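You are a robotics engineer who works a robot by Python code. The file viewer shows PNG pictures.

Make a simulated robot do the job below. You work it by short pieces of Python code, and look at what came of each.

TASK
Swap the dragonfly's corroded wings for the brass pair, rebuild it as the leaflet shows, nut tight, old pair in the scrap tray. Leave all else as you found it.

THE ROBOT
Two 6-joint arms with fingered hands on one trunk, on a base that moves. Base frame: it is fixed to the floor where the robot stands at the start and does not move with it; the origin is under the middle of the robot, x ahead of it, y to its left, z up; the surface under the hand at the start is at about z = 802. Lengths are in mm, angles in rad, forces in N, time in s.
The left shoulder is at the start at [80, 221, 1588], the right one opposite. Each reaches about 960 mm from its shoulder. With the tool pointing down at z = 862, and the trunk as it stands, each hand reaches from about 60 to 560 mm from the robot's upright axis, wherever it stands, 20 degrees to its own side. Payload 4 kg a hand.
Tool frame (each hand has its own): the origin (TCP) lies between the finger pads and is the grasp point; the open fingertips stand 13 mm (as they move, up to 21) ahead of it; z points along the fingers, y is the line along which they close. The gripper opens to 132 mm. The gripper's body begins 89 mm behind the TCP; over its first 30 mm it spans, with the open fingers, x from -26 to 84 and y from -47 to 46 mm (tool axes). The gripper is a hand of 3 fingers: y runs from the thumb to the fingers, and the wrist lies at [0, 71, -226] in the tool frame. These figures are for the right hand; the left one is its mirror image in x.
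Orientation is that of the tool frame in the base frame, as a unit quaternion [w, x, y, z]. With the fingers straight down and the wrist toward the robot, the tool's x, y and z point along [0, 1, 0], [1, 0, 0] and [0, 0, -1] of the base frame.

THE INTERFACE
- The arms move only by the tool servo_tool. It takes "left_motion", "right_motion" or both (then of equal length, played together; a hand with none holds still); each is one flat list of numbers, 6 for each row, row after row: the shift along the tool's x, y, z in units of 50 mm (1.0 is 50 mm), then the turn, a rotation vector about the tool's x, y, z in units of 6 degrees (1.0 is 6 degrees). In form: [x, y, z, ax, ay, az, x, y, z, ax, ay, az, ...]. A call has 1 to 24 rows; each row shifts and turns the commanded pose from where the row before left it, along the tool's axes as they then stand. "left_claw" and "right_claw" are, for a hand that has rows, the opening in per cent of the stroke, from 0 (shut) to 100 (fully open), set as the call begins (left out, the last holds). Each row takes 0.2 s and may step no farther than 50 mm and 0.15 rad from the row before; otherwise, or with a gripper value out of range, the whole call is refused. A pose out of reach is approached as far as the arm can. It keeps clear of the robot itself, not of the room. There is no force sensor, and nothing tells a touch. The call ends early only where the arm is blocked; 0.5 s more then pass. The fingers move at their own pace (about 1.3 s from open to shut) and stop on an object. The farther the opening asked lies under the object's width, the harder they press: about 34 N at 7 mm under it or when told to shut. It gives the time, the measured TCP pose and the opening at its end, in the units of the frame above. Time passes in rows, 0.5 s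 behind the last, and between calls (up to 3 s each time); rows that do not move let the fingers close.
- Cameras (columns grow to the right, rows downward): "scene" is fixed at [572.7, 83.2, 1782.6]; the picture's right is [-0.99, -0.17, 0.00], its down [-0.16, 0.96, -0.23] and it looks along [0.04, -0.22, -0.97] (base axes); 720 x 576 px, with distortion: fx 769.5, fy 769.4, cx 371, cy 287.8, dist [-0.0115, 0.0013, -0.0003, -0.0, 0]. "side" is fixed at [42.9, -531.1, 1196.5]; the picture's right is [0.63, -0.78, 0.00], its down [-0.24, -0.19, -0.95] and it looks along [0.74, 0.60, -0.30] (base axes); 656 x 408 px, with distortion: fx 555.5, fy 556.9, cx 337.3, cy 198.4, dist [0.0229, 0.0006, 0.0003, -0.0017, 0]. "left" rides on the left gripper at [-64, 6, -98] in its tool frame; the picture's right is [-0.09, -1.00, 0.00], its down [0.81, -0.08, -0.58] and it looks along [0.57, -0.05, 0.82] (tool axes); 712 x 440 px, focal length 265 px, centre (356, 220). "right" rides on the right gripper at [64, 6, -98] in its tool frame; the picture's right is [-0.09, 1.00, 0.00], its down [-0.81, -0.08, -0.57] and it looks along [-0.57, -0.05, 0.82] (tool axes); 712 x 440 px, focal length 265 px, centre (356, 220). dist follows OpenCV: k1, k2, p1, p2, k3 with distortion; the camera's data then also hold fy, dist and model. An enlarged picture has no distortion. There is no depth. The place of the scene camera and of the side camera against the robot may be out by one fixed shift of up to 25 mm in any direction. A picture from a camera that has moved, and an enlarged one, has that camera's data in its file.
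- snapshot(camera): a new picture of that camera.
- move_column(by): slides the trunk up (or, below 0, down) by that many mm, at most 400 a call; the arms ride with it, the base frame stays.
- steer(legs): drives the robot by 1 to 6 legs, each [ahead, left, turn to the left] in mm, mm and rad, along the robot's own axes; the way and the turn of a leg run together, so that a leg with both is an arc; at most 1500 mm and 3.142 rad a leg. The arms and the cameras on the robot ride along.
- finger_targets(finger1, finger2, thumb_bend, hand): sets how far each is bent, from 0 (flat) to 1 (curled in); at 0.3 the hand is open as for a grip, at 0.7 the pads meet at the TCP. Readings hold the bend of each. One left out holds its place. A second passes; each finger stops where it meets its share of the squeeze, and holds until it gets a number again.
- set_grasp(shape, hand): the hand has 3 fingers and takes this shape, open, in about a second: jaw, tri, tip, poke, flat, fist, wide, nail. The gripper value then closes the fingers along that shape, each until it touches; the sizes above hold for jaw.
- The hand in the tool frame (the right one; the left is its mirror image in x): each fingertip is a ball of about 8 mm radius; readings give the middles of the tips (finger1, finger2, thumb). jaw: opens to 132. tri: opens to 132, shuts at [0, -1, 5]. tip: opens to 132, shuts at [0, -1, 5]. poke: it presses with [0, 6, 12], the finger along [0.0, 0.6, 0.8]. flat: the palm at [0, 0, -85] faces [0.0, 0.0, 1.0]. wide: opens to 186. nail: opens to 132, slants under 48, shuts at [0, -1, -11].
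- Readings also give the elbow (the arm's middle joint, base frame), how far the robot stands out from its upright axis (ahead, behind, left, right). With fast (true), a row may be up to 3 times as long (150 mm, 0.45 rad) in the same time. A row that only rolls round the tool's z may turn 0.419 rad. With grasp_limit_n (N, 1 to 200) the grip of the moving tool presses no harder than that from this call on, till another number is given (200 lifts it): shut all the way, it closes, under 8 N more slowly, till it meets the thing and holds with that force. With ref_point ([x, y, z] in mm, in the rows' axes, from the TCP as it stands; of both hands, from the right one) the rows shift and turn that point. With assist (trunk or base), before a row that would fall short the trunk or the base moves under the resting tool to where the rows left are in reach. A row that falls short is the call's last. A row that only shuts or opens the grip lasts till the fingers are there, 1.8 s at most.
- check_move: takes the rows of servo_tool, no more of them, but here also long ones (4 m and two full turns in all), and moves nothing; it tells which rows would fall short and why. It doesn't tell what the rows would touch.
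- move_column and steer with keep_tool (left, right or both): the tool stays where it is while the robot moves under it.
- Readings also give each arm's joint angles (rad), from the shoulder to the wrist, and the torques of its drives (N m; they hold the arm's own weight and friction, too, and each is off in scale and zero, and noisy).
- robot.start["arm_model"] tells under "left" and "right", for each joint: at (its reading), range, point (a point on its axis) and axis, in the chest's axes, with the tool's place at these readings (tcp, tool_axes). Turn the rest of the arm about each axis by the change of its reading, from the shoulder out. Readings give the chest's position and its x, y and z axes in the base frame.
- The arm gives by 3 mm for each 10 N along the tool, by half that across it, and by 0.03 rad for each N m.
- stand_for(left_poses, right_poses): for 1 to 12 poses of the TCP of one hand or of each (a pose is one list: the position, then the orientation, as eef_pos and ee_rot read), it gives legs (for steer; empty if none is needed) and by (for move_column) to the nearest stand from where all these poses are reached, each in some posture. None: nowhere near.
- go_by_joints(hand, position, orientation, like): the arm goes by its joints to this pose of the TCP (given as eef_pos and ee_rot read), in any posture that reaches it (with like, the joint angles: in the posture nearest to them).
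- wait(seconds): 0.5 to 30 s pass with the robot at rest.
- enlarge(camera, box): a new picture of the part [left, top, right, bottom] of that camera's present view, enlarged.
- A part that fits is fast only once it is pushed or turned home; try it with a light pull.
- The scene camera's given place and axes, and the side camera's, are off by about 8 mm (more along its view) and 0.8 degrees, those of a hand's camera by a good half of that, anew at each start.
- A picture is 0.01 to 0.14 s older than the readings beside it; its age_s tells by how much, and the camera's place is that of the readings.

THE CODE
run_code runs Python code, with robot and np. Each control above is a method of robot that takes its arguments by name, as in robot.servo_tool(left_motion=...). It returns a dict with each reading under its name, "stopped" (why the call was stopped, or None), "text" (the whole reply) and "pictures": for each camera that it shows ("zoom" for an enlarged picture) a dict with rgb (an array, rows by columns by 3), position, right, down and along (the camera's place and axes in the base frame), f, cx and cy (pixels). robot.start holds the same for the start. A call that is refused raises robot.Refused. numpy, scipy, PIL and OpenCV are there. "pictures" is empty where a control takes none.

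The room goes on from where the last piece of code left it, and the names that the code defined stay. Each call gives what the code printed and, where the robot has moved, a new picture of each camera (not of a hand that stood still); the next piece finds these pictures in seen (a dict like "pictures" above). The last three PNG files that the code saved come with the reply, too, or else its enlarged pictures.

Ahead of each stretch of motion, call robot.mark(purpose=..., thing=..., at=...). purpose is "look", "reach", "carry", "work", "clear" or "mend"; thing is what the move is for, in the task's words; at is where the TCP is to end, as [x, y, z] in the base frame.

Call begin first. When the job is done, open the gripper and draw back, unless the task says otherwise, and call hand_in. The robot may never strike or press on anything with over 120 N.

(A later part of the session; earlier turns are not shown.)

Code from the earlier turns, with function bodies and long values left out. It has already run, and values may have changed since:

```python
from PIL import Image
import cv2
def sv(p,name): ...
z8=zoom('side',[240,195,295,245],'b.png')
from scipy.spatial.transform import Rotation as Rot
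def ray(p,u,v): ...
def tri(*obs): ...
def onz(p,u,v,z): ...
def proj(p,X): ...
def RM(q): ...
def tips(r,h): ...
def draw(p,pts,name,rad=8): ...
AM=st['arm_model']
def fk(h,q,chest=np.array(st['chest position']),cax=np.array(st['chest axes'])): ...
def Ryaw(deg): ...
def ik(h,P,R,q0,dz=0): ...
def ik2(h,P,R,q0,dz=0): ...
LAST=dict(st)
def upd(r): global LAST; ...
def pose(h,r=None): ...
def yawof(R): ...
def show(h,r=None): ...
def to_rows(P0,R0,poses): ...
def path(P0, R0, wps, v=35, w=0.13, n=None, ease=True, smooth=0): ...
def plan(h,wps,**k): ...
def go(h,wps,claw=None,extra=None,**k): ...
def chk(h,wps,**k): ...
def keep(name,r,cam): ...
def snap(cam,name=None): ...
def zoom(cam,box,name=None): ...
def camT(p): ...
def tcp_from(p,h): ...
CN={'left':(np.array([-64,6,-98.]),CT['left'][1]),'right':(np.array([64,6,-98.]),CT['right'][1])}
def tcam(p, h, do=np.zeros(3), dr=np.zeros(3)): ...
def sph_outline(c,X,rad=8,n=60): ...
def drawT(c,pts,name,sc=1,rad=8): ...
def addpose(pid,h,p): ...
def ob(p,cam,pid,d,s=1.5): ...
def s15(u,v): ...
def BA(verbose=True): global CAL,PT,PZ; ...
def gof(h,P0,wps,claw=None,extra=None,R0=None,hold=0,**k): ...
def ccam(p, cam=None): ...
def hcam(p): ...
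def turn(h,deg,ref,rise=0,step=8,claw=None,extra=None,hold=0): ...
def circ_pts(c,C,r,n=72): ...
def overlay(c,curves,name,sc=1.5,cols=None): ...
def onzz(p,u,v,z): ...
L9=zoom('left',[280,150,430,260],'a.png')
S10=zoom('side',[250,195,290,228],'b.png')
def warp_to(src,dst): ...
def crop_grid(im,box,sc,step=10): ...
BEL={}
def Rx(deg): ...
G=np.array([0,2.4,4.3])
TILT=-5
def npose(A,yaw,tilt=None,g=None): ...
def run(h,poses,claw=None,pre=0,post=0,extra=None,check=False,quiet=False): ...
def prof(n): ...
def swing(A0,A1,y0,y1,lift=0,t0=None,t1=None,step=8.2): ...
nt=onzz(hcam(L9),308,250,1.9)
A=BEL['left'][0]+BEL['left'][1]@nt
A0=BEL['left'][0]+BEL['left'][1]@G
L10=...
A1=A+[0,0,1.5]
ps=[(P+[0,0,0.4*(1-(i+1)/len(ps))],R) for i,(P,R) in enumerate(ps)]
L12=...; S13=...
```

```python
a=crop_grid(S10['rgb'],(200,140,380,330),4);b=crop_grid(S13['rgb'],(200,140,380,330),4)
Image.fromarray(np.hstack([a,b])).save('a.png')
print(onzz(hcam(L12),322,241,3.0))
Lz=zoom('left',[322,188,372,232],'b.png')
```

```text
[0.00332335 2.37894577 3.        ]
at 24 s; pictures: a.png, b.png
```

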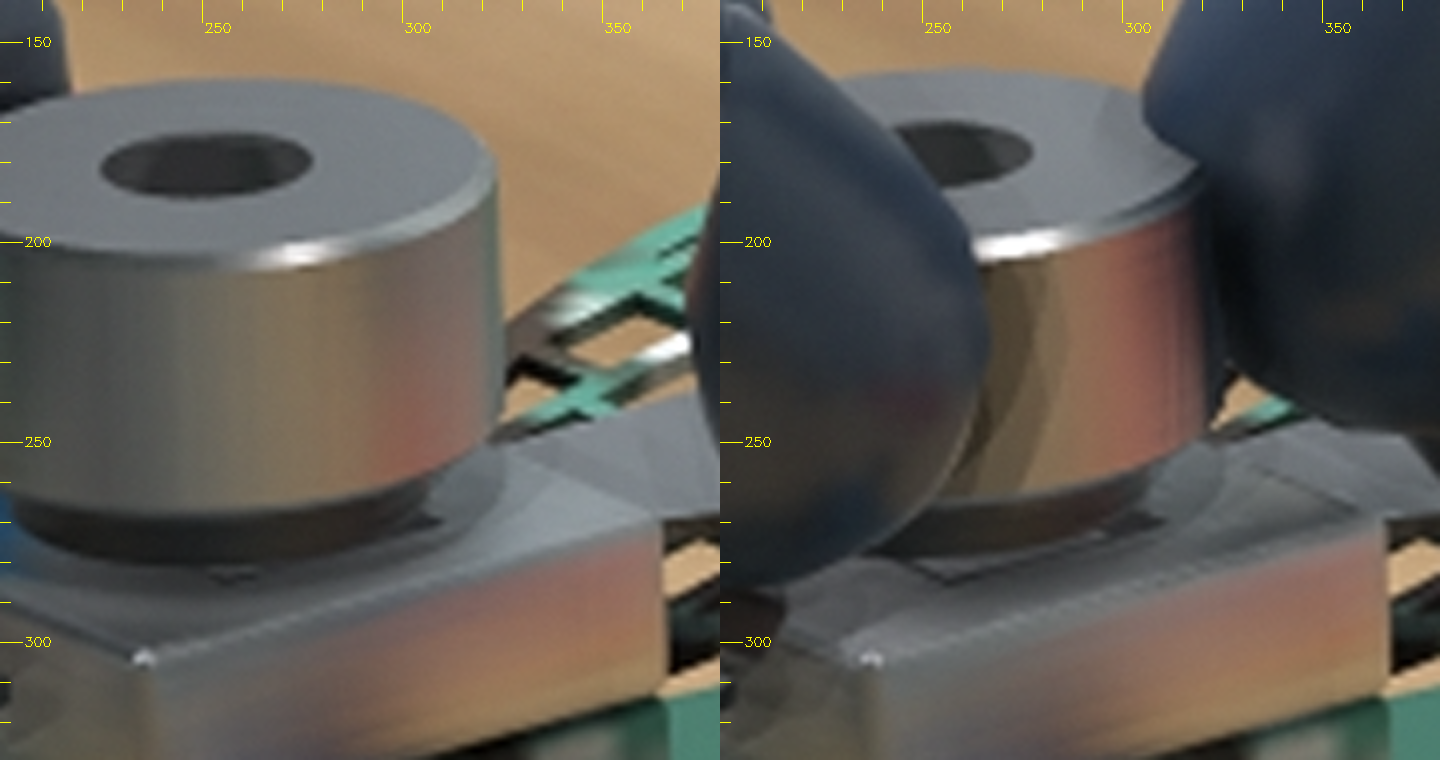

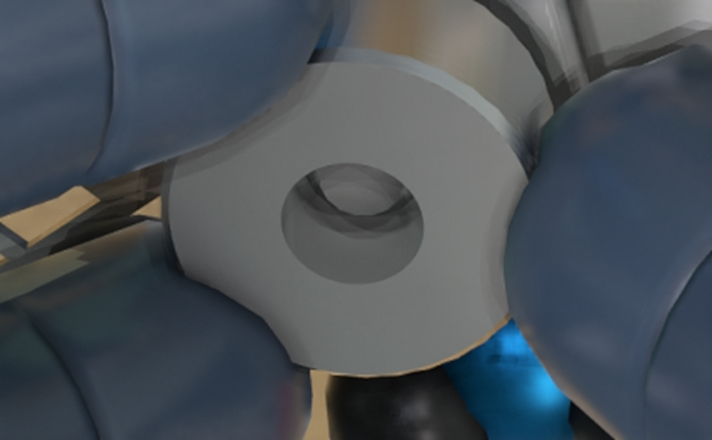

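```python
for dz in (-65,-80,-95):
    print('dz',dz)
    for sg in (1,-1):
        q=AM['left']['at']
        for yw in range(0,sg*200,sg*15):
            P,R=npose([621,57,913],yw)
            q,c=ik2('left',P,R,q,dz)
            if abs(yw) in (0,15,30,45,60,150,180,195): print('  ',yw,q.round(2),round(c,5))
print(LAST['text'])
```

```text
dz -65
   0 [-0.27  0.82  0.    0.41  0.16 -1.83  0.27] 0.0
   15 [-0.25  0.78  0.    0.51  0.3  -1.82  0.51] 0.0
   30 [-0.24  0.72  0.    0.61  0.42 -1.78  0.75] 0.0
   45 [-0.22  0.67  0.    0.71  0.51 -1.71  0.99] 0.0
   60 [-0.21  0.61  0.    0.81  0.58 -1.62  1.23] 0.0
   150 [-0.27  0.39  0.    1.17  0.17 -0.97  2.84] 0.0
   180 [-0.32  0.39  0.    1.17 -0.22 -0.98  3.53] 0.0
   195 [-0.34  0.41  0.    1.14 -0.38 -1.06  3.85] 0.0
   0 [-0.27  0.82  0.    0.41  0.16 -1.83  0.27] 0.0
   -15 [-0.29  0.85  0.    0.36  0.02 -1.82  0.03] 0.0
   -30 [-0.31  0.83  0.    0.39 -0.12 -1.83 -0.21] 0.0
   -45 [-0.33  0.79  0.    0.48 -0.26 -1.82 -0.45] 0.0
   -60 [-0.35  0.74  0.    0.58 -0.39 -1.79 -0.69] 0.0
   -150 [-0.36  0.44  0.    1.09 -0.5  -1.16 -2.14] 0.0
   -180 [-0.32  0.39  0.    1.17 -0.22 -0.98 -2.75] 0.0
   -195 [-0.3   0.39  0.    1.18 -0.03 -0.95 -3.1 ] 0.0
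dz -80
   0 [-0.27  0.77  0.    0.57  0.16 -1.93  0.28] 0.0
   15 [-0.25  0.74  0.    0.63  0.3  -1.9   0.53] 0.0
   30 [-0.24  0.69  0.    0.71  0.42 -1.85  0.78] 0.0
   45 [-0.22  0.65  0.    0.79  0.52 -1.77  1.03] 0.0
   60 [-0.21  0.6   0.    0.88  0.58 -1.67  1.26] 0.0
   150 [-0.27  0.39  0.    1.22  0.17 -1.02  2.85] 0.0
   180 [-0.32  0.39  0.    1.22 -0.21 -1.03  3.52] 0.0
   195 [-0.34  0.41  0.    1.19 -0.37 -1.1   3.83] 0.0
   0 [-0.27  0.77  0.    0.57  0.16 -1.93  0.28] 0.0
   -15 [-0.29  0.78  0.    0.54  0.02 -1.93  0.03] 0.0
   -30 [-0.31  0.78  0.    0.56 -0.13 -1.93 -0.22] 0.0
   -45 [-0.33  0.75  0.    0.61 -0.27 -1.91 -0.47] 0.0
   -60 [-0.35  0.71  0.    0.69 -0.4  -1.86 -0.72] 0.0
   -150 [-0.36  0.43  0.    1.15 -0.49 -1.21 -2.17] 0.0
   -180 [-0.32  0.39  0.    1.22 -0.21 -1.03 -2.76] 0.0
   -195 [-0.3   0.38  0.    1.23 -0.02 -1.   -3.1 ] 0.0
dz -95
   0 [-0.27  0.74  0.    0.67  0.17 -2.    0.29] 0.0
   15 [-0.25  0.71  0.    0.72  0.31 -1.96  0.55] 0.0
   30 [-0.24  0.67  0.    0.79  0.43 -1.9   0.81] 0.0
   45 [-0.22  0.63  0.    0.86  0.52 -1.82  1.05] 0.0
   60 [-0.21  0.58  0.    0.94  0.58 -1.71  1.29] 0.0
   150 [-0.27  0.38  0.    1.27  0.16 -1.06  2.85] 0.0
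   180 [-0.32  0.39  0.    1.26 -0.21 -1.07  3.51] 0.0
   195 [-0.34  0.4   0.    1.24 -0.37 -1.14  3.81] 0.0
   0 [-0.27  0.74  0.    0.67  0.17 -2.    0.29] 0.0
   -15 [-0.29  0.75  0.    0.65  0.02 -2.01  0.03] 0.0
   -30 [-0.31  0.74  0.    0.66 -0.13 -2.   -0.23] 0.0
   -45 [-0.33  0.72  0.    0.7  -0.28 -1.97 -0.49] 0.0
   -60 [-0.35  0.69  0.    0.77 -0.4  -1.92 -0.75] 0.0
   -150 [-0.36  0.43  0.    1.2  -0.49 -1.25 -2.19] 0.0
   -180 [-0.32  0.39  0.    1.26 -0.21 -1.07 -2.78] 0.0
   -195 [-0.3   0.38  0.    1.27 -0.02 -1.04 -3.1 ] 0.0
10.00 times; it has an f, cx and cy of its own
at 24 s; pictures: none, as the robot has not moved
```

```python
def run2(h,poses,claw=None,pre=0,**k):
    # split a long path over several calls
    n=int(np.ceil((len(poses)+pre)/24));m=int(np.ceil(len(poses)/n));r=None
    for i in range(n):
        r=run(h,poses[i*m:(i+1)*m],claw=claw if i==0 else None,pre=pre if i==0 else 0,quiet=(i<n-1),**k)
        if r.get('stopped'): break
    return r
Acur=A1.copy();A=A1.copy();A[2]=911.6
full=swing(Acur,A,150,-180)
n=len(full)
full=[(P+[0,0,15*min(1,(i+1)/6)],R) for i,(P,R) in enumerate(full)]
b=BEL['left'];t=robot.check_move(left_motion=to_rows(*b,full[1::2]+[full[-1]]))['text'];print(t)
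if 'would fall short' not in t:
    robot.mark(purpose='reach',thing='nut',at=(full[-1][0]-[0,0,15]).round(1).tolist())
    r=run2('left',full,claw=20,pre=2)
    r=upd(robot.move_column(by=-15));BEL['left']=(BEL['left'][0]-[0,0,15],BEL['left'][1]);show('left');print(BEL['left'][0])
    L13=zoom('left',[280,150,430,260],'a.png')
    S14=zoom('side',[250,195,290,228],'b.png')
```

```text
every row is in reach
left fingertips at the last pose, as now bent (base frame): [[611.0, 69.0, 926.0], [612.0, 45.0, 926.0], [637.0, 57.0, 925.0]]
left [623.1  57.1 932.2] yaw 179.75 z-axis [-0.0932 -0.0026 -0.9956] w 25.8 tips [[-11.6, 21.2, 4.3], [12.3, 21.6, 4.8], [-0.2, -23.1, 4.0]] q [-0.321, 0.372, 0.0, 1.246, -0.206, -1.038, -2.773] tq [0.75, 16.84, 0.53, 8.27, -0.08, 0.47, -0.09] t 34.8 trunk [-775.0, 65.0]
   belief [623.8  57.4 930.7] err [-0.7 -0.3  1.5]
left [623.3  56.7 917.8] yaw 179.75 z-axis [-0.0932 -0.0026 -0.9956] w 25.8 tips [[-11.6, 21.2, 4.3], [12.3, 21.6, 4.8], [-0.2, -23.1, 4.0]] q [-0.319, 0.37, 0.0, 1.246, -0.204, -1.037, -2.773] tq [0.34, 17.03, -0.1, 7.76, -0.2, 0.46, -0.02] t 35.6 trunk [-760.0, 80.0]
[623.79432143  57.35016557 915.67446342]
at 36 s; pictures: scene, right, left, side, a.png, b.png
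```

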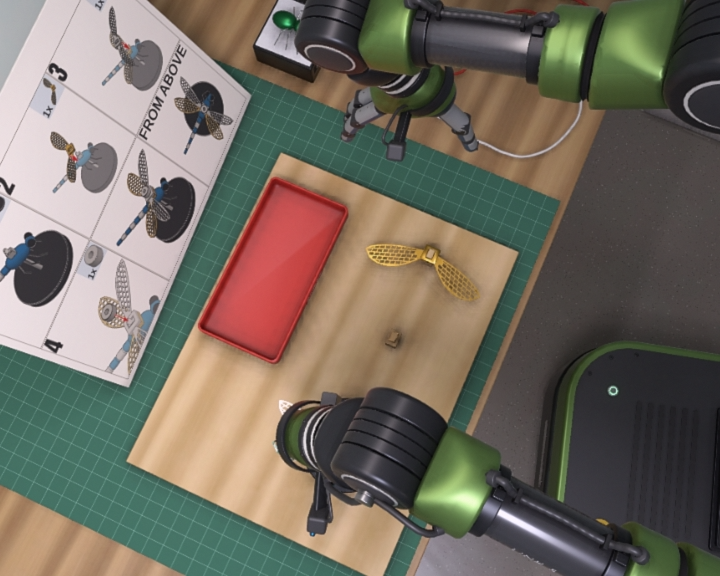

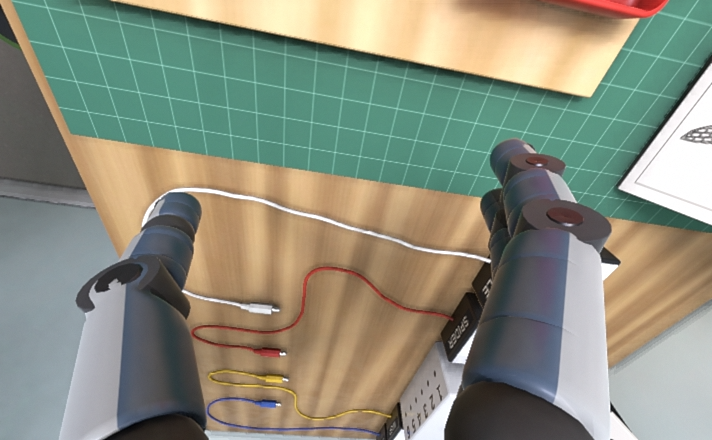

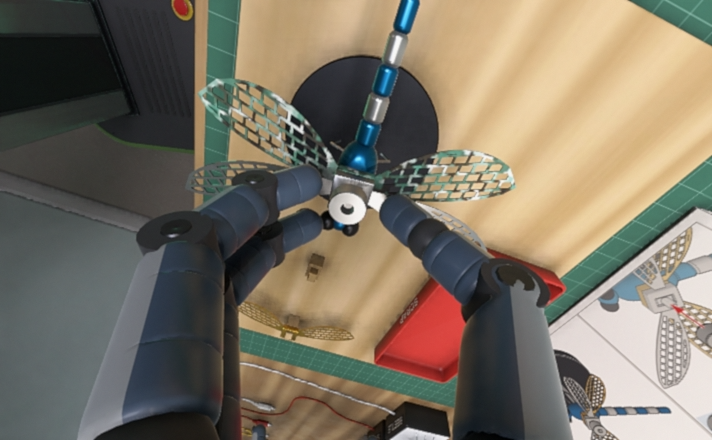

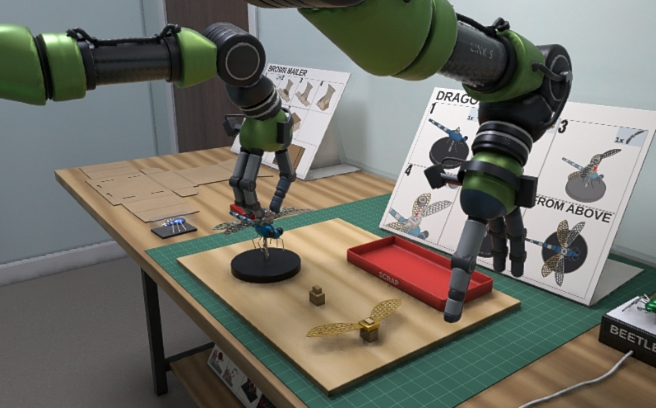

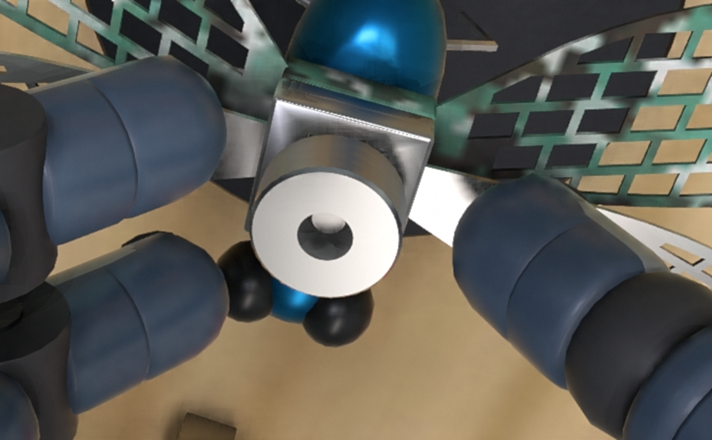

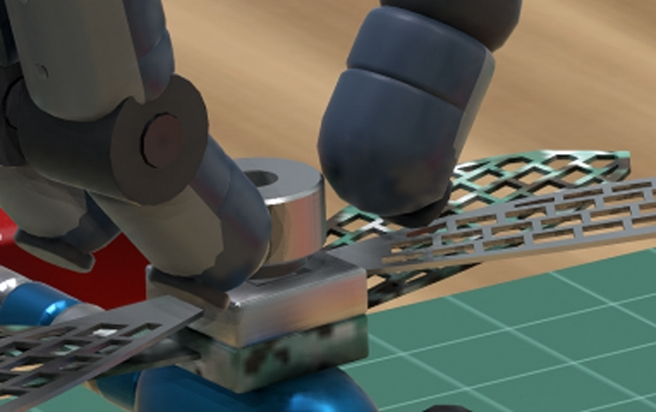

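```python
print(onzz(hcam(L13),325,237,3.7))
def zc(yaw): return float(np.interp(yaw,[-180,-90,0,60,150],[-1.8,-0.5,0.7,0.5,-0.2]))
def stroke(A,z0,z1,y0,y1):
    n=int(np.ceil(abs(y1-y0)/8.2))+1
    return [npose([A[0],A[1],z0+(z1-z0)*s+zc(y0+(y1-y0)*s)],y0+(y1-y0)*s) for s in prof(n)]
def grip(h='left',a=0.68,b=0.68):
    r=upd(robot.finger_targets(finger1=a,finger2=a,thumb_bend=b,hand=h));show(h);return r
A[2]=911.3
run('left',[npose(A+[0,0,zc(-180)],-180)])
robot.mark(purpose='work',thing='nut',at=npose(A,150)[0].round(1).tolist())
grip()
L14=zoom('left',[280,150,430,260])
ST=stroke(A,911.3,912.8,-180,150);print(len(ST))
run('left',ST[:21])
L15=zoom('left',[280,150,430,260])
Image.fromarray(np.hstack([L14['rgb'][:,150:560],L15['rgb'][:,150:560]])).save('a.png')
S15=zoom('side',[250,195,290,228],'b.png')
```

```text
[-0.13047517  2.05703572  3.7       ]
left [621.6  56.5 915.2] yaw 179.75 z-axis [-0.089 -0.004 -0.996] w 26.5 tips [[-11.6, 21.2, 4.3], [12.3, 21.6, 4.8], [-0.2, -23.1, 4.0]] q [-0.321, 0.372, 0.0, 1.234, -0.206, -1.028, -2.77] tq [0.19, 17.34, 0.05, 7.2, -0.16, 0.45, -0.12] t 36.6 trunk [-760.0, 80.0]
   belief [623.8  57.4 913.6] err [-2.2 -0.9  1.6]
left [622.5  56.9 917.3] yaw 179.74 z-axis [-0.0848 -0.0055 -0.9964] w 12.5 tips [[-11.8, 11.5, 6.2], [11.7, 8.7, 4.2], [-0.4, -14.3, 6.2]] q [-0.321, 0.372, 0.0, 1.237, -0.206, -1.025, -2.77] tq [0.27, 14.98, 0.25, 5.22, -0.22, 0.32, 0.05] t 37.8 trunk [-760.0, 80.0]
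42
left [618.2  56.7 915.7] yaw -15.46 z-axis [ 0.0813 -0.021  -0.9965] w 9.4 tips [[-12.0, 9.9, 6.4], [11.8, 14.2, 5.5], [-0.1, -11.3, 6.2]] q [-0.293, 0.759, 0.0, 0.586, 0.016, -1.957, 0.026] tq [0.22, 22.05, 0.13, 6.33, 0.07, 0.19, -0.03] t 42.7 trunk [-760.0, 80.0]
   belief [618.4  58.1 916.6] err [-0.2 -1.4 -0.9]
at 43 s; pictures: scene, left, side, a.png, b.png
```

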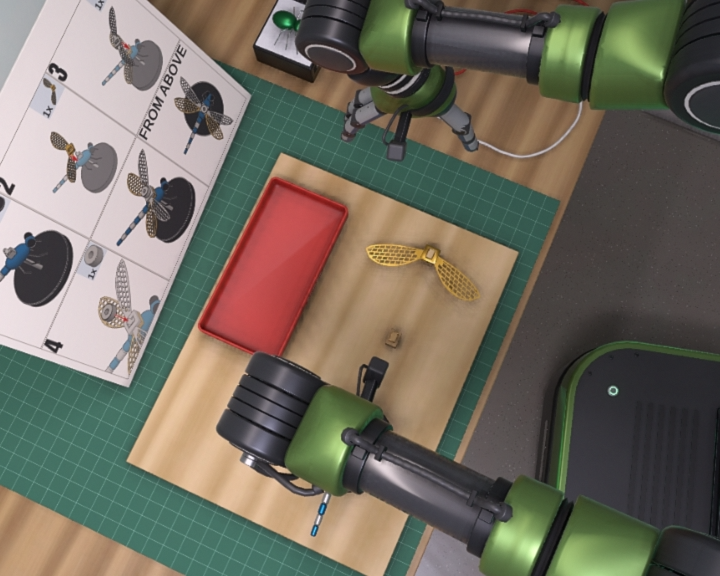

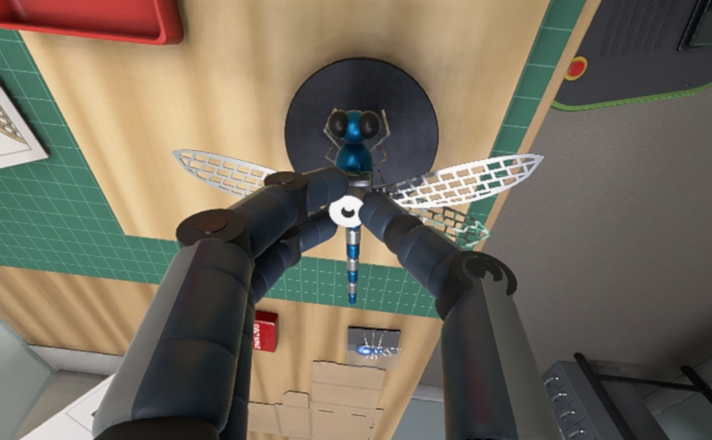

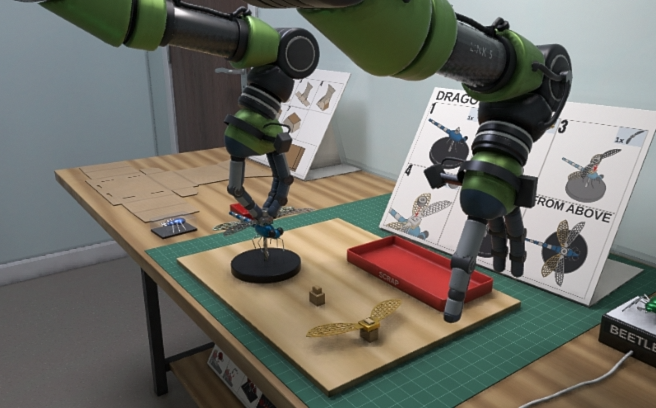

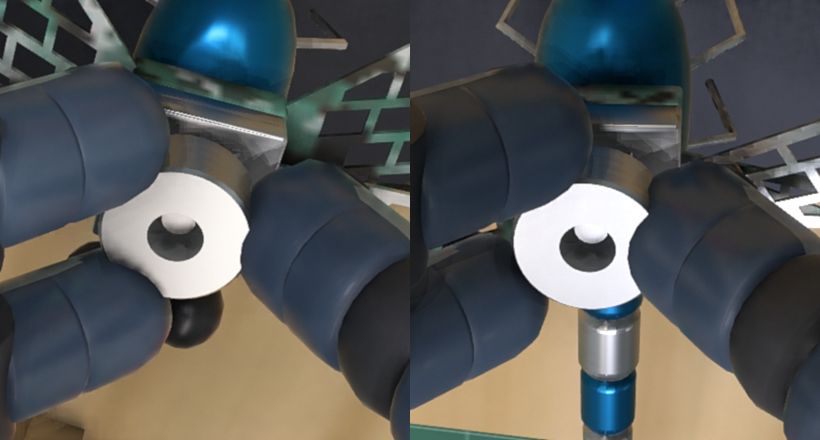

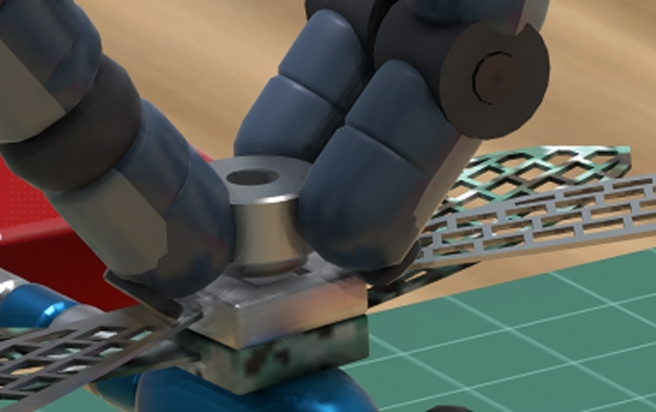

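```python
ims=[crop_grid(p,(215,145,305,310),4) for p in (warp_to(z8,S10),S10['rgb'],S13['rgb'],S14['rgb'],S15['rgb'])]
ims[0]=crop_grid(warp_to(z8,S10),(234,145,324,310),4)
Image.fromarray(np.hstack(ims)).save('a.png')
def hole_y(im,x0,x1,y0=160,y1=200):
    g=im[y0:y1,x0:x1].astype(float).mean(2).mean(1);hi=np.median(np.r_[g[6:9],g[-6:-3]]);w=np.clip(hi-g-8,0,None);w[:7]=0;w[-6:]=0
    return y0+(w*np.arange(len(g))).sum()/w.sum()
print(hole_y(warp_to(z8,S10),272,282),[round(hole_y(p['rgb'],254,264),2) for p in (S10,S13,S14,S15)])
Lz=zoom('left',[322,188,372,232])
g=Lz['rgb'].astype(float).mean(2);hp=g-cv2.GaussianBlur(g,(0,0),12)
Image.fromarray(np.hstack([Lz['rgb'],np.repeat(np.clip(128+cv2.GaussianBlur(hp,(0,0),2)*25,0,255)[...,None],3,2).astype(np.uint8)])).save('b.png')
```

```text
182.0454520305411 [np.float64(180.87), np.float64(178.56), np.float64(178.71), np.float64(176.63)]
at 43 s; pictures: a.png, b.png
```

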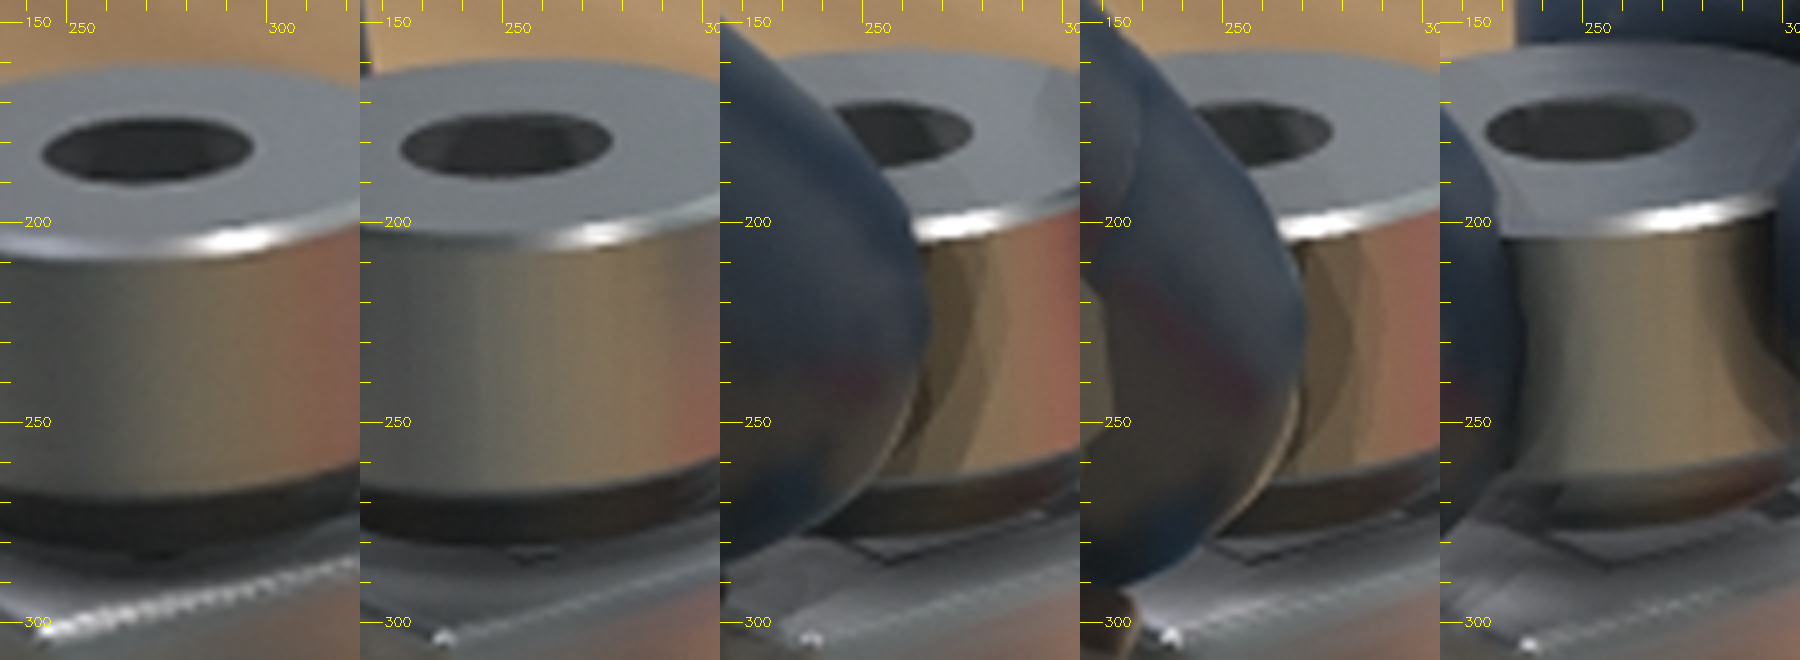

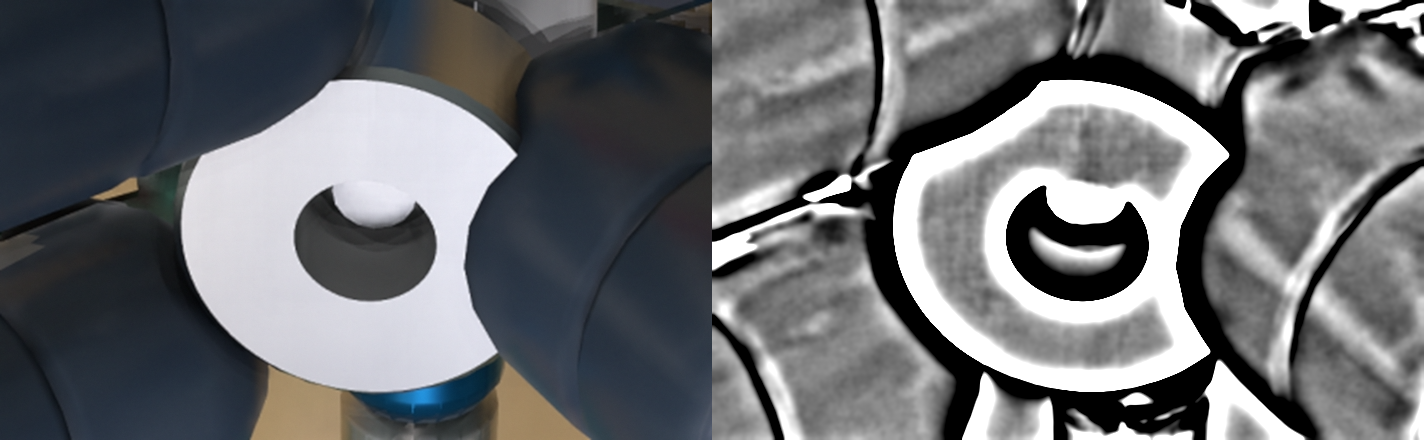

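```python
rest=[(P+[0,0,1.5*min(1,(i+1)/3)],R) for i,(P,R) in enumerate(ST[21:])]
run('left',rest)
L16=zoom('left',[280,150,430,260],'a.png')
S16=zoom('side',[250,195,290,228],'b.png')
print(hole_y(S16['rgb'],254,264,155,195))
```

```text
left [622.7  56.2 918.7] yaw 149.79 z-axis [-0.0757  0.0395 -0.9963] w 12.4 tips [[-12.0, 14.2, 5.3], [12.7, 13.0, 6.4], [-0.1, -11.3, 6.2]] q [-0.271, 0.37, 0.0, 1.248, 0.176, -1.025, 2.841] tq [-0.29, 16.54, 0.3, 7.28, 0.03, 0.15, 0.05] t 47.5 trunk [-760.0, 80.0]
   belief [623.4  56.  918.2] err [-0.7  0.2  0.5]
174.10927181734726
at 47 s; pictures: scene, left, side, a.png, b.png
```

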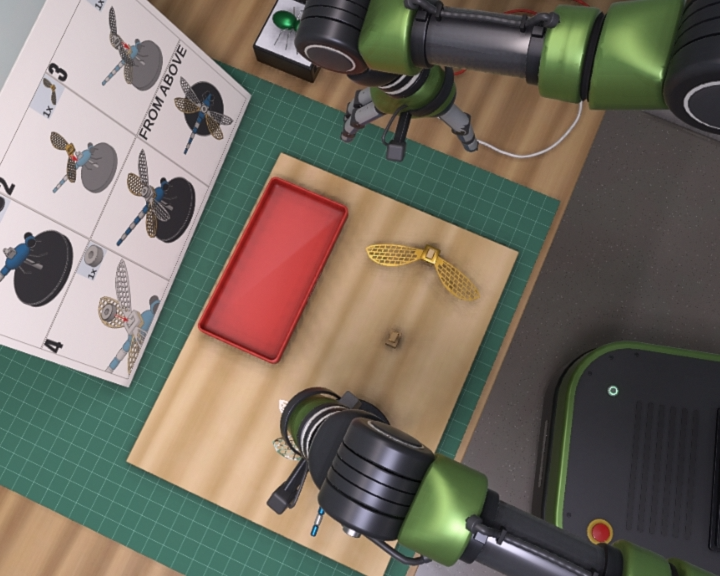

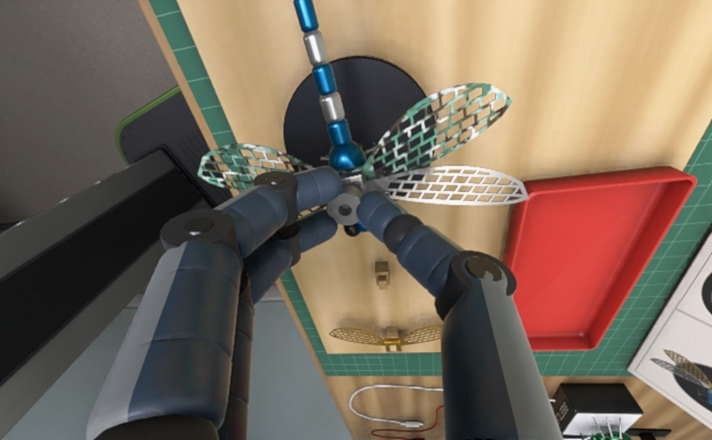

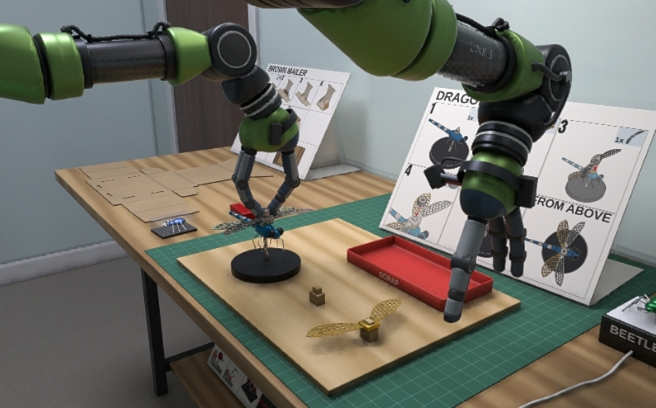

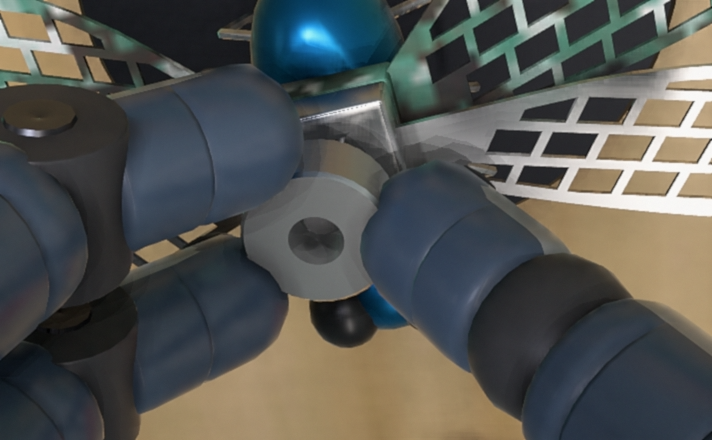

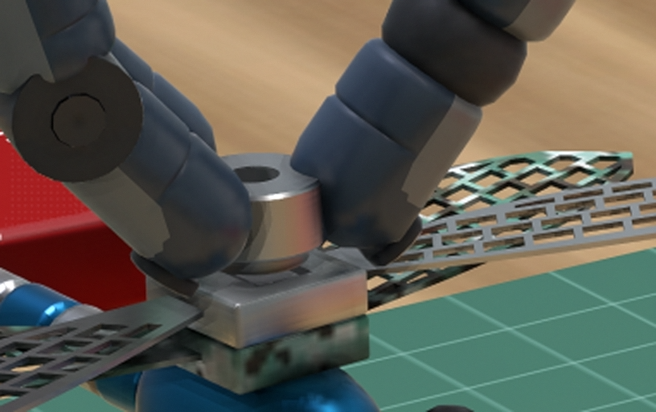

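```python
P,R=BEL['left'];run('left',[(P+[0,0,1.2],R),(P+[0,0,2.4],R)])
L17=zoom('left',[280,150,430,260],'a.png')
S17=zoom('side',[250,195,290,228],'b.png')
print(hole_y(S17['rgb'],254,264,153,193))
```

```text
left [620.6  54.6 920. ] yaw 149.79 z-axis [-0.0784  0.0402 -0.9961] w 13.1 tips [[-12.0, 14.2, 5.3], [12.8, 9.0, 3.7], [-0.1, -11.3, 6.2]] q [-0.274, 0.368, 0.0, 1.253, 0.173, -1.031, 2.845] tq [0.12, 18.58, -0.3, 8.93, -0.28, 0.79, -0.11] t 48.3 trunk [-760.0, 80.0]
   belief [623.4  56.  920.6] err [-2.8 -1.4 -0.6]
code34:7: RuntimeWarning: invalid value encountered in scalar divide
  return y0+(w*np.arange(len(g))).sum()/w.sum()
nan
at 48 s; pictures: scene, side, a.png, b.png
```

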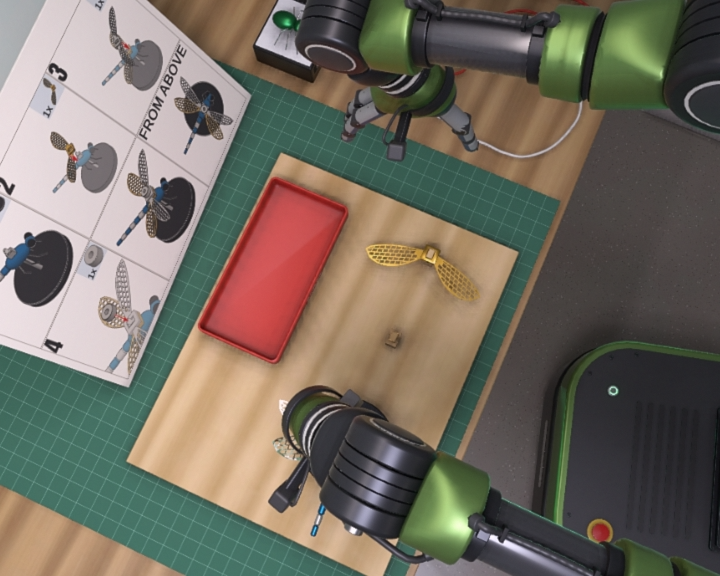

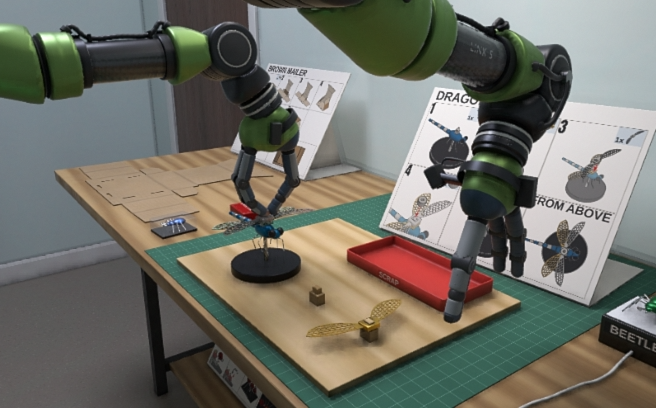

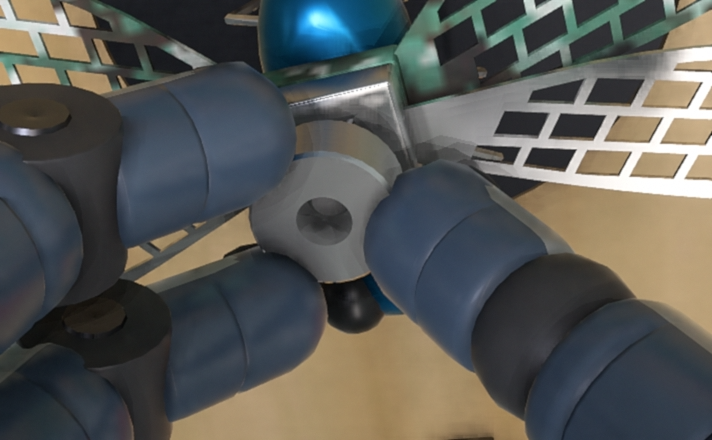

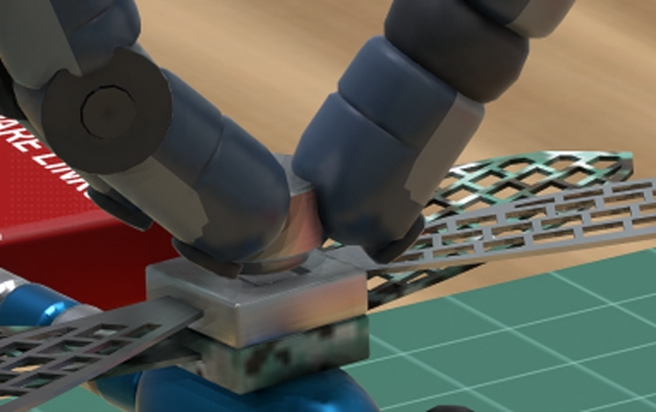

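```python
def back(A,zg,y0,y1,lift=3.0,t0=None,claw=20):
    P,R=BEL['left'];Ac=P+R@G
    n=int(np.ceil(abs(y1-y0)/8.3))+1;t0=TILT if t0 is None else t0;ps=[]
    for i,s in enumerate(prof(n)):
        y=y0+(y1-y0)*s;a=min(1,(i+1)/3);b=min(1,(n-1-i)/4)
        X=np.array([A[0],A[1],zg+zc(y)+lift*b]);X=Ac+(X-Ac)*a
        ps.append(npose(X,y,t0+(TILT-t0)*s))
    return ps
def ok(h,ps):
    sub=ps[1::2]+[ps[-1]] if len(ps)>24 else ps
    t=robot.check_move(**{h+'_motion':to_rows(*BEL[h],sub)})['text'];print(t.split('\n')[0]);return 'would fall short' not in t
TILT=-3.5
ps=back(A,912.3,150,-180,t0=-5)
if ok('left',ps):
    robot.mark(purpose='reach',thing='nut',at=ps[-1][0].round(1).tolist())
    run2('left',ps,claw=20,pre=2)
    L18=zoom('left',[280,150,430,260],'a.png')
    S18=zoom('side',[250,195,290,228],'b.png')
    print(hole_y(S18['rgb'],254,264,155,195))
```

```text
every row is in reach
left [622.8  57.6 914.2] yaw -179.92 z-axis [-0.065  -0.     -0.9979] w 27.5 tips [[-11.7, 21.9, 4.6], [12.0, 20.7, 5.1], [0.2, -23.2, 3.5]] q [-0.325, 0.356, 0.0, 1.255, -0.225, -1.011, -2.754] tq [-0.21, 17.41, 0.26, 7.64, -0.26, 0.49, 0.02] t 59.4 trunk [-760.0, 80.0]
   belief [623.7  57.4 914.6] err [-0.9  0.2 -0.4]
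174.1344831745266
at 59 s; pictures: scene, left, side, a.png, b.png
```

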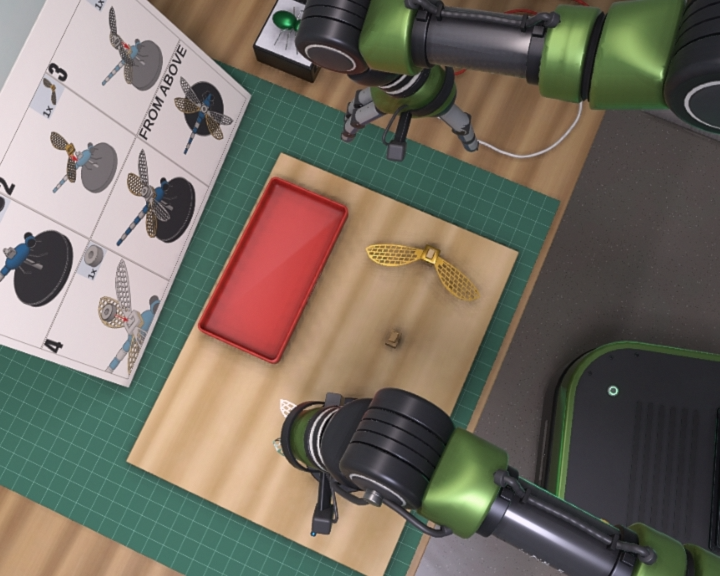

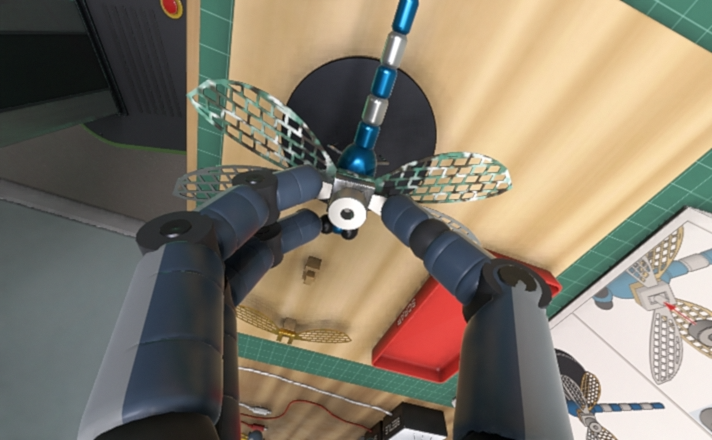

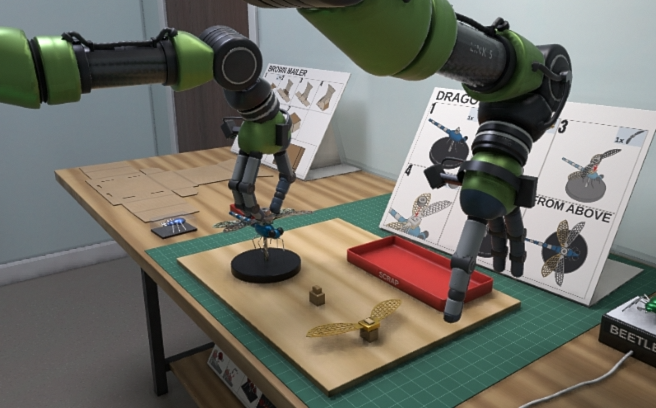

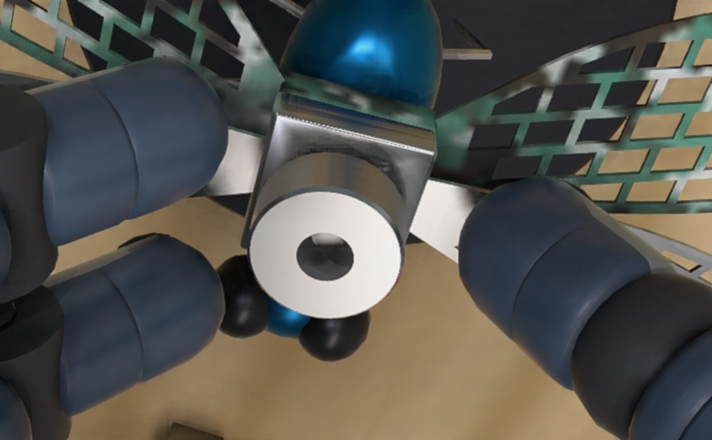

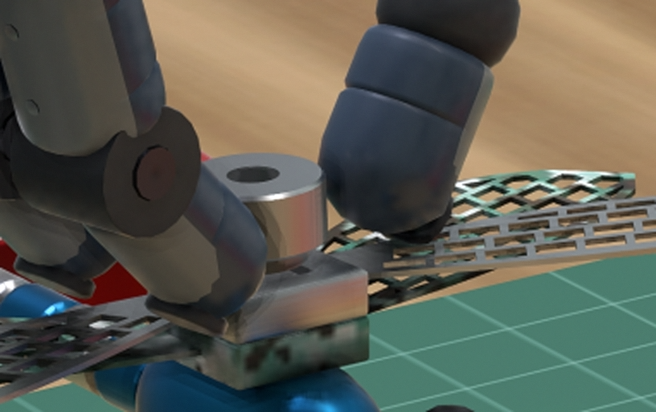

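```python
def zc(yaw): return float(np.interp(yaw,[-180,-90,0,60,150],[0,0.3,0.7,0.5,0]))
def est(h):
    p=snap(h);P,R=pose(h);return (P+p['position']-R@CN[h][0])/2,R
Pe,Re=est('left');print(Pe,BEL['left'][0],onzz(hcam(L18),325,257,0.6))
BEL['left']=(np.array([BEL['left'][0][0],BEL['left'][0][1],Pe[2]]),BEL['left'][1])
run('left',[npose([A[0],A[1],912.2],-180)])
L19=zoom('left',[280,150,430,260])
robot.mark(purpose='work',thing='nut',at=npose(A,150)[0].round(1).tolist())
grip()
L20=zoom('left',[280,150,430,260]);S20=zoom('side',[250,195,290,228])
ST=stroke(A,912.6,913.6,-180,150)
run('left',ST[:21])
L21=zoom('left',[280,150,430,260])
Image.fromarray(np.hstack([p['rgb'][:,150:560] for p in (L19,L20,L21)])).save('a.png')
S21=zoom('side',[250,195,290,228])
Image.fromarray(np.hstack([S20['rgb'],S21['rgb']])).save('b.png')
print(hole_y(S21['rgb'],254,264,153,193))
```

```text
[622.60189469  57.90201833 914.757157  ] [623.6867167   57.35016557 914.64546314] [0.59303905 1.93489593 0.6       ]
left [622.3  57.4 915. ] yaw -179.92 z-axis [-0.065  -0.     -0.9979] w 27.5 tips [[-11.7, 21.9, 4.6], [12.0, 20.7, 5.1], [0.2, -23.2, 3.5]] q [-0.325, 0.358, 0.0, 1.255, -0.225, -1.012, -2.754] tq [1.22, 17.29, 0.16, 7.91, -0.12, 0.31, -0.09] t 59.8 trunk [-760.0, 80.0]
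   belief [623.7  57.4 916.3] err [-1.4  0.  -1.3]
left [622.3  56.9 915.2] yaw -179.92 z-axis [-0.065  -0.     -0.9979] w 12.6 tips [[-11.6, 12.2, 5.3], [11.3, 11.4, 4.5], [-0.1, -12.9, 3.1]] q [-0.325, 0.358, 0.0, 1.255, -0.223, -1.014, -2.754] tq [0.32, 17.69, 0.09, 8.11, -0.41, 0.74, 0.01] t 61.3 trunk [-760.0, 80.0]
left [617.7  57.4 915.9] yaw -15.37 z-axis [ 0.0565 -0.0148 -0.9983] w 12.5 tips [[-11.6, 12.2, 5.3], [12.1, 12.6, 3.6], [0.6, -13.8, 3.7]] q [-0.293, 0.799, 0.0, 0.508, 0.016, -1.943, 0.028] tq [-0.07, 24.01, -0.33, 7.1, 0.1, -0.1, 0.01] t 66.2 trunk [-760.0, 80.0]
   belief [618.5  58.  917.9] err [-0.8 -0.6 -2. ]
170.68079125455492
at 66 s; pictures: scene, left, side, a.png, b.png
```

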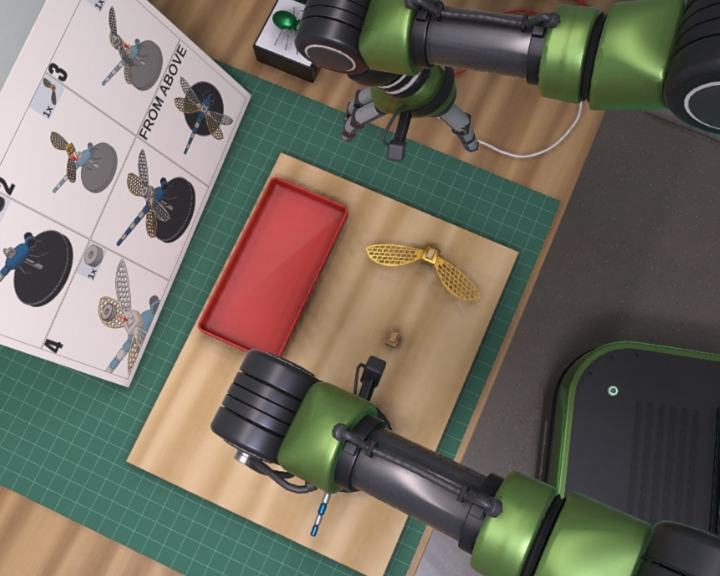

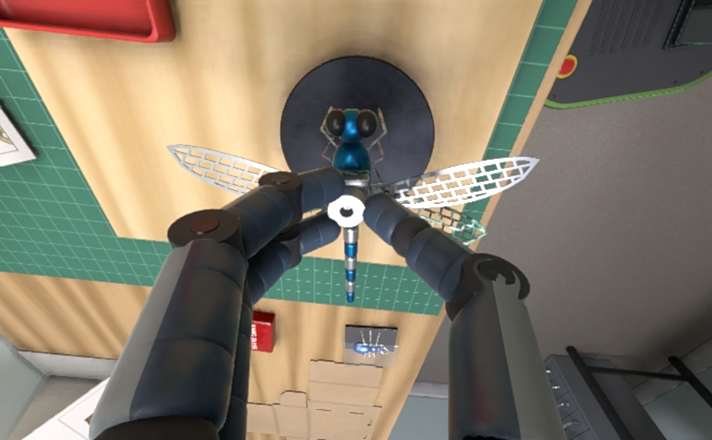

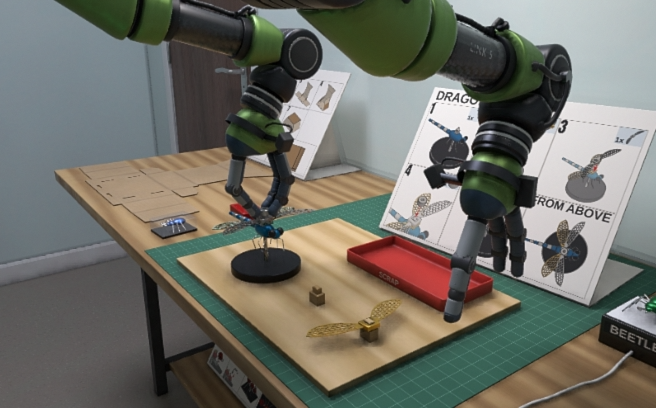

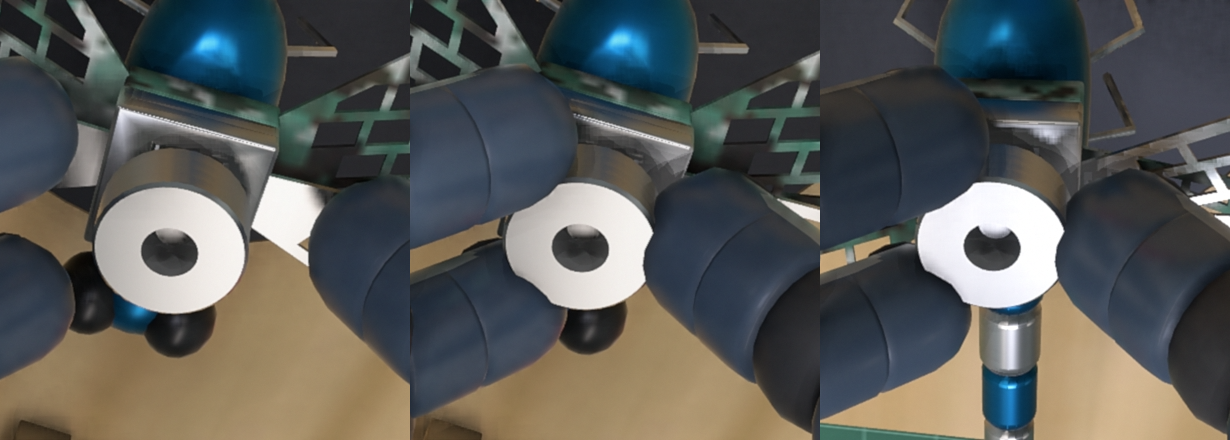

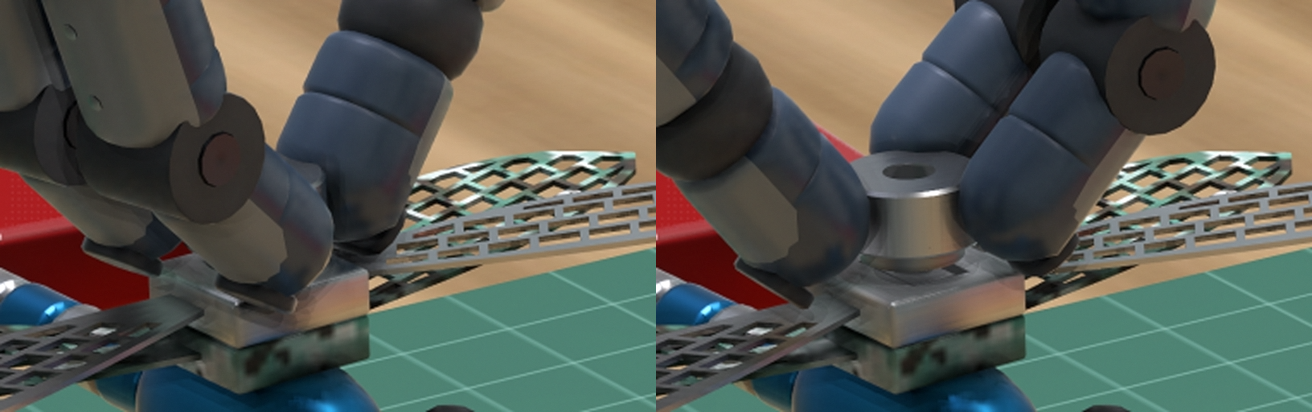

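```python
run('left',ST[21:])
L22=zoom('left',[280,150,430,260],'a.png')
S22=zoom('side',[250,195,290,228],'b.png')
print(hole_y(S22['rgb'],256,264,148,188))
```

```text
left [623.9  54.1 917.6] yaw 149.91 z-axis [-0.0502  0.0311 -0.9983] w 12.7 tips [[-12.2, 12.8, 6.7], [12.0, 13.0, 5.0], [-0.1, -10.9, 6.0]] q [-0.271, 0.354, 0.0, 1.267, 0.178, -1.0, 2.838] tq [0.15, 15.15, 0.39, 6.8, -0.16, 0.25, 0.05] t 71.0 trunk [-760.0, 80.0]
   belief [623.3  56.  917.7] err [ 0.6 -1.9 -0.1]
167.49041416398939
at 71 s; pictures: scene, left, side, a.png, b.png
```

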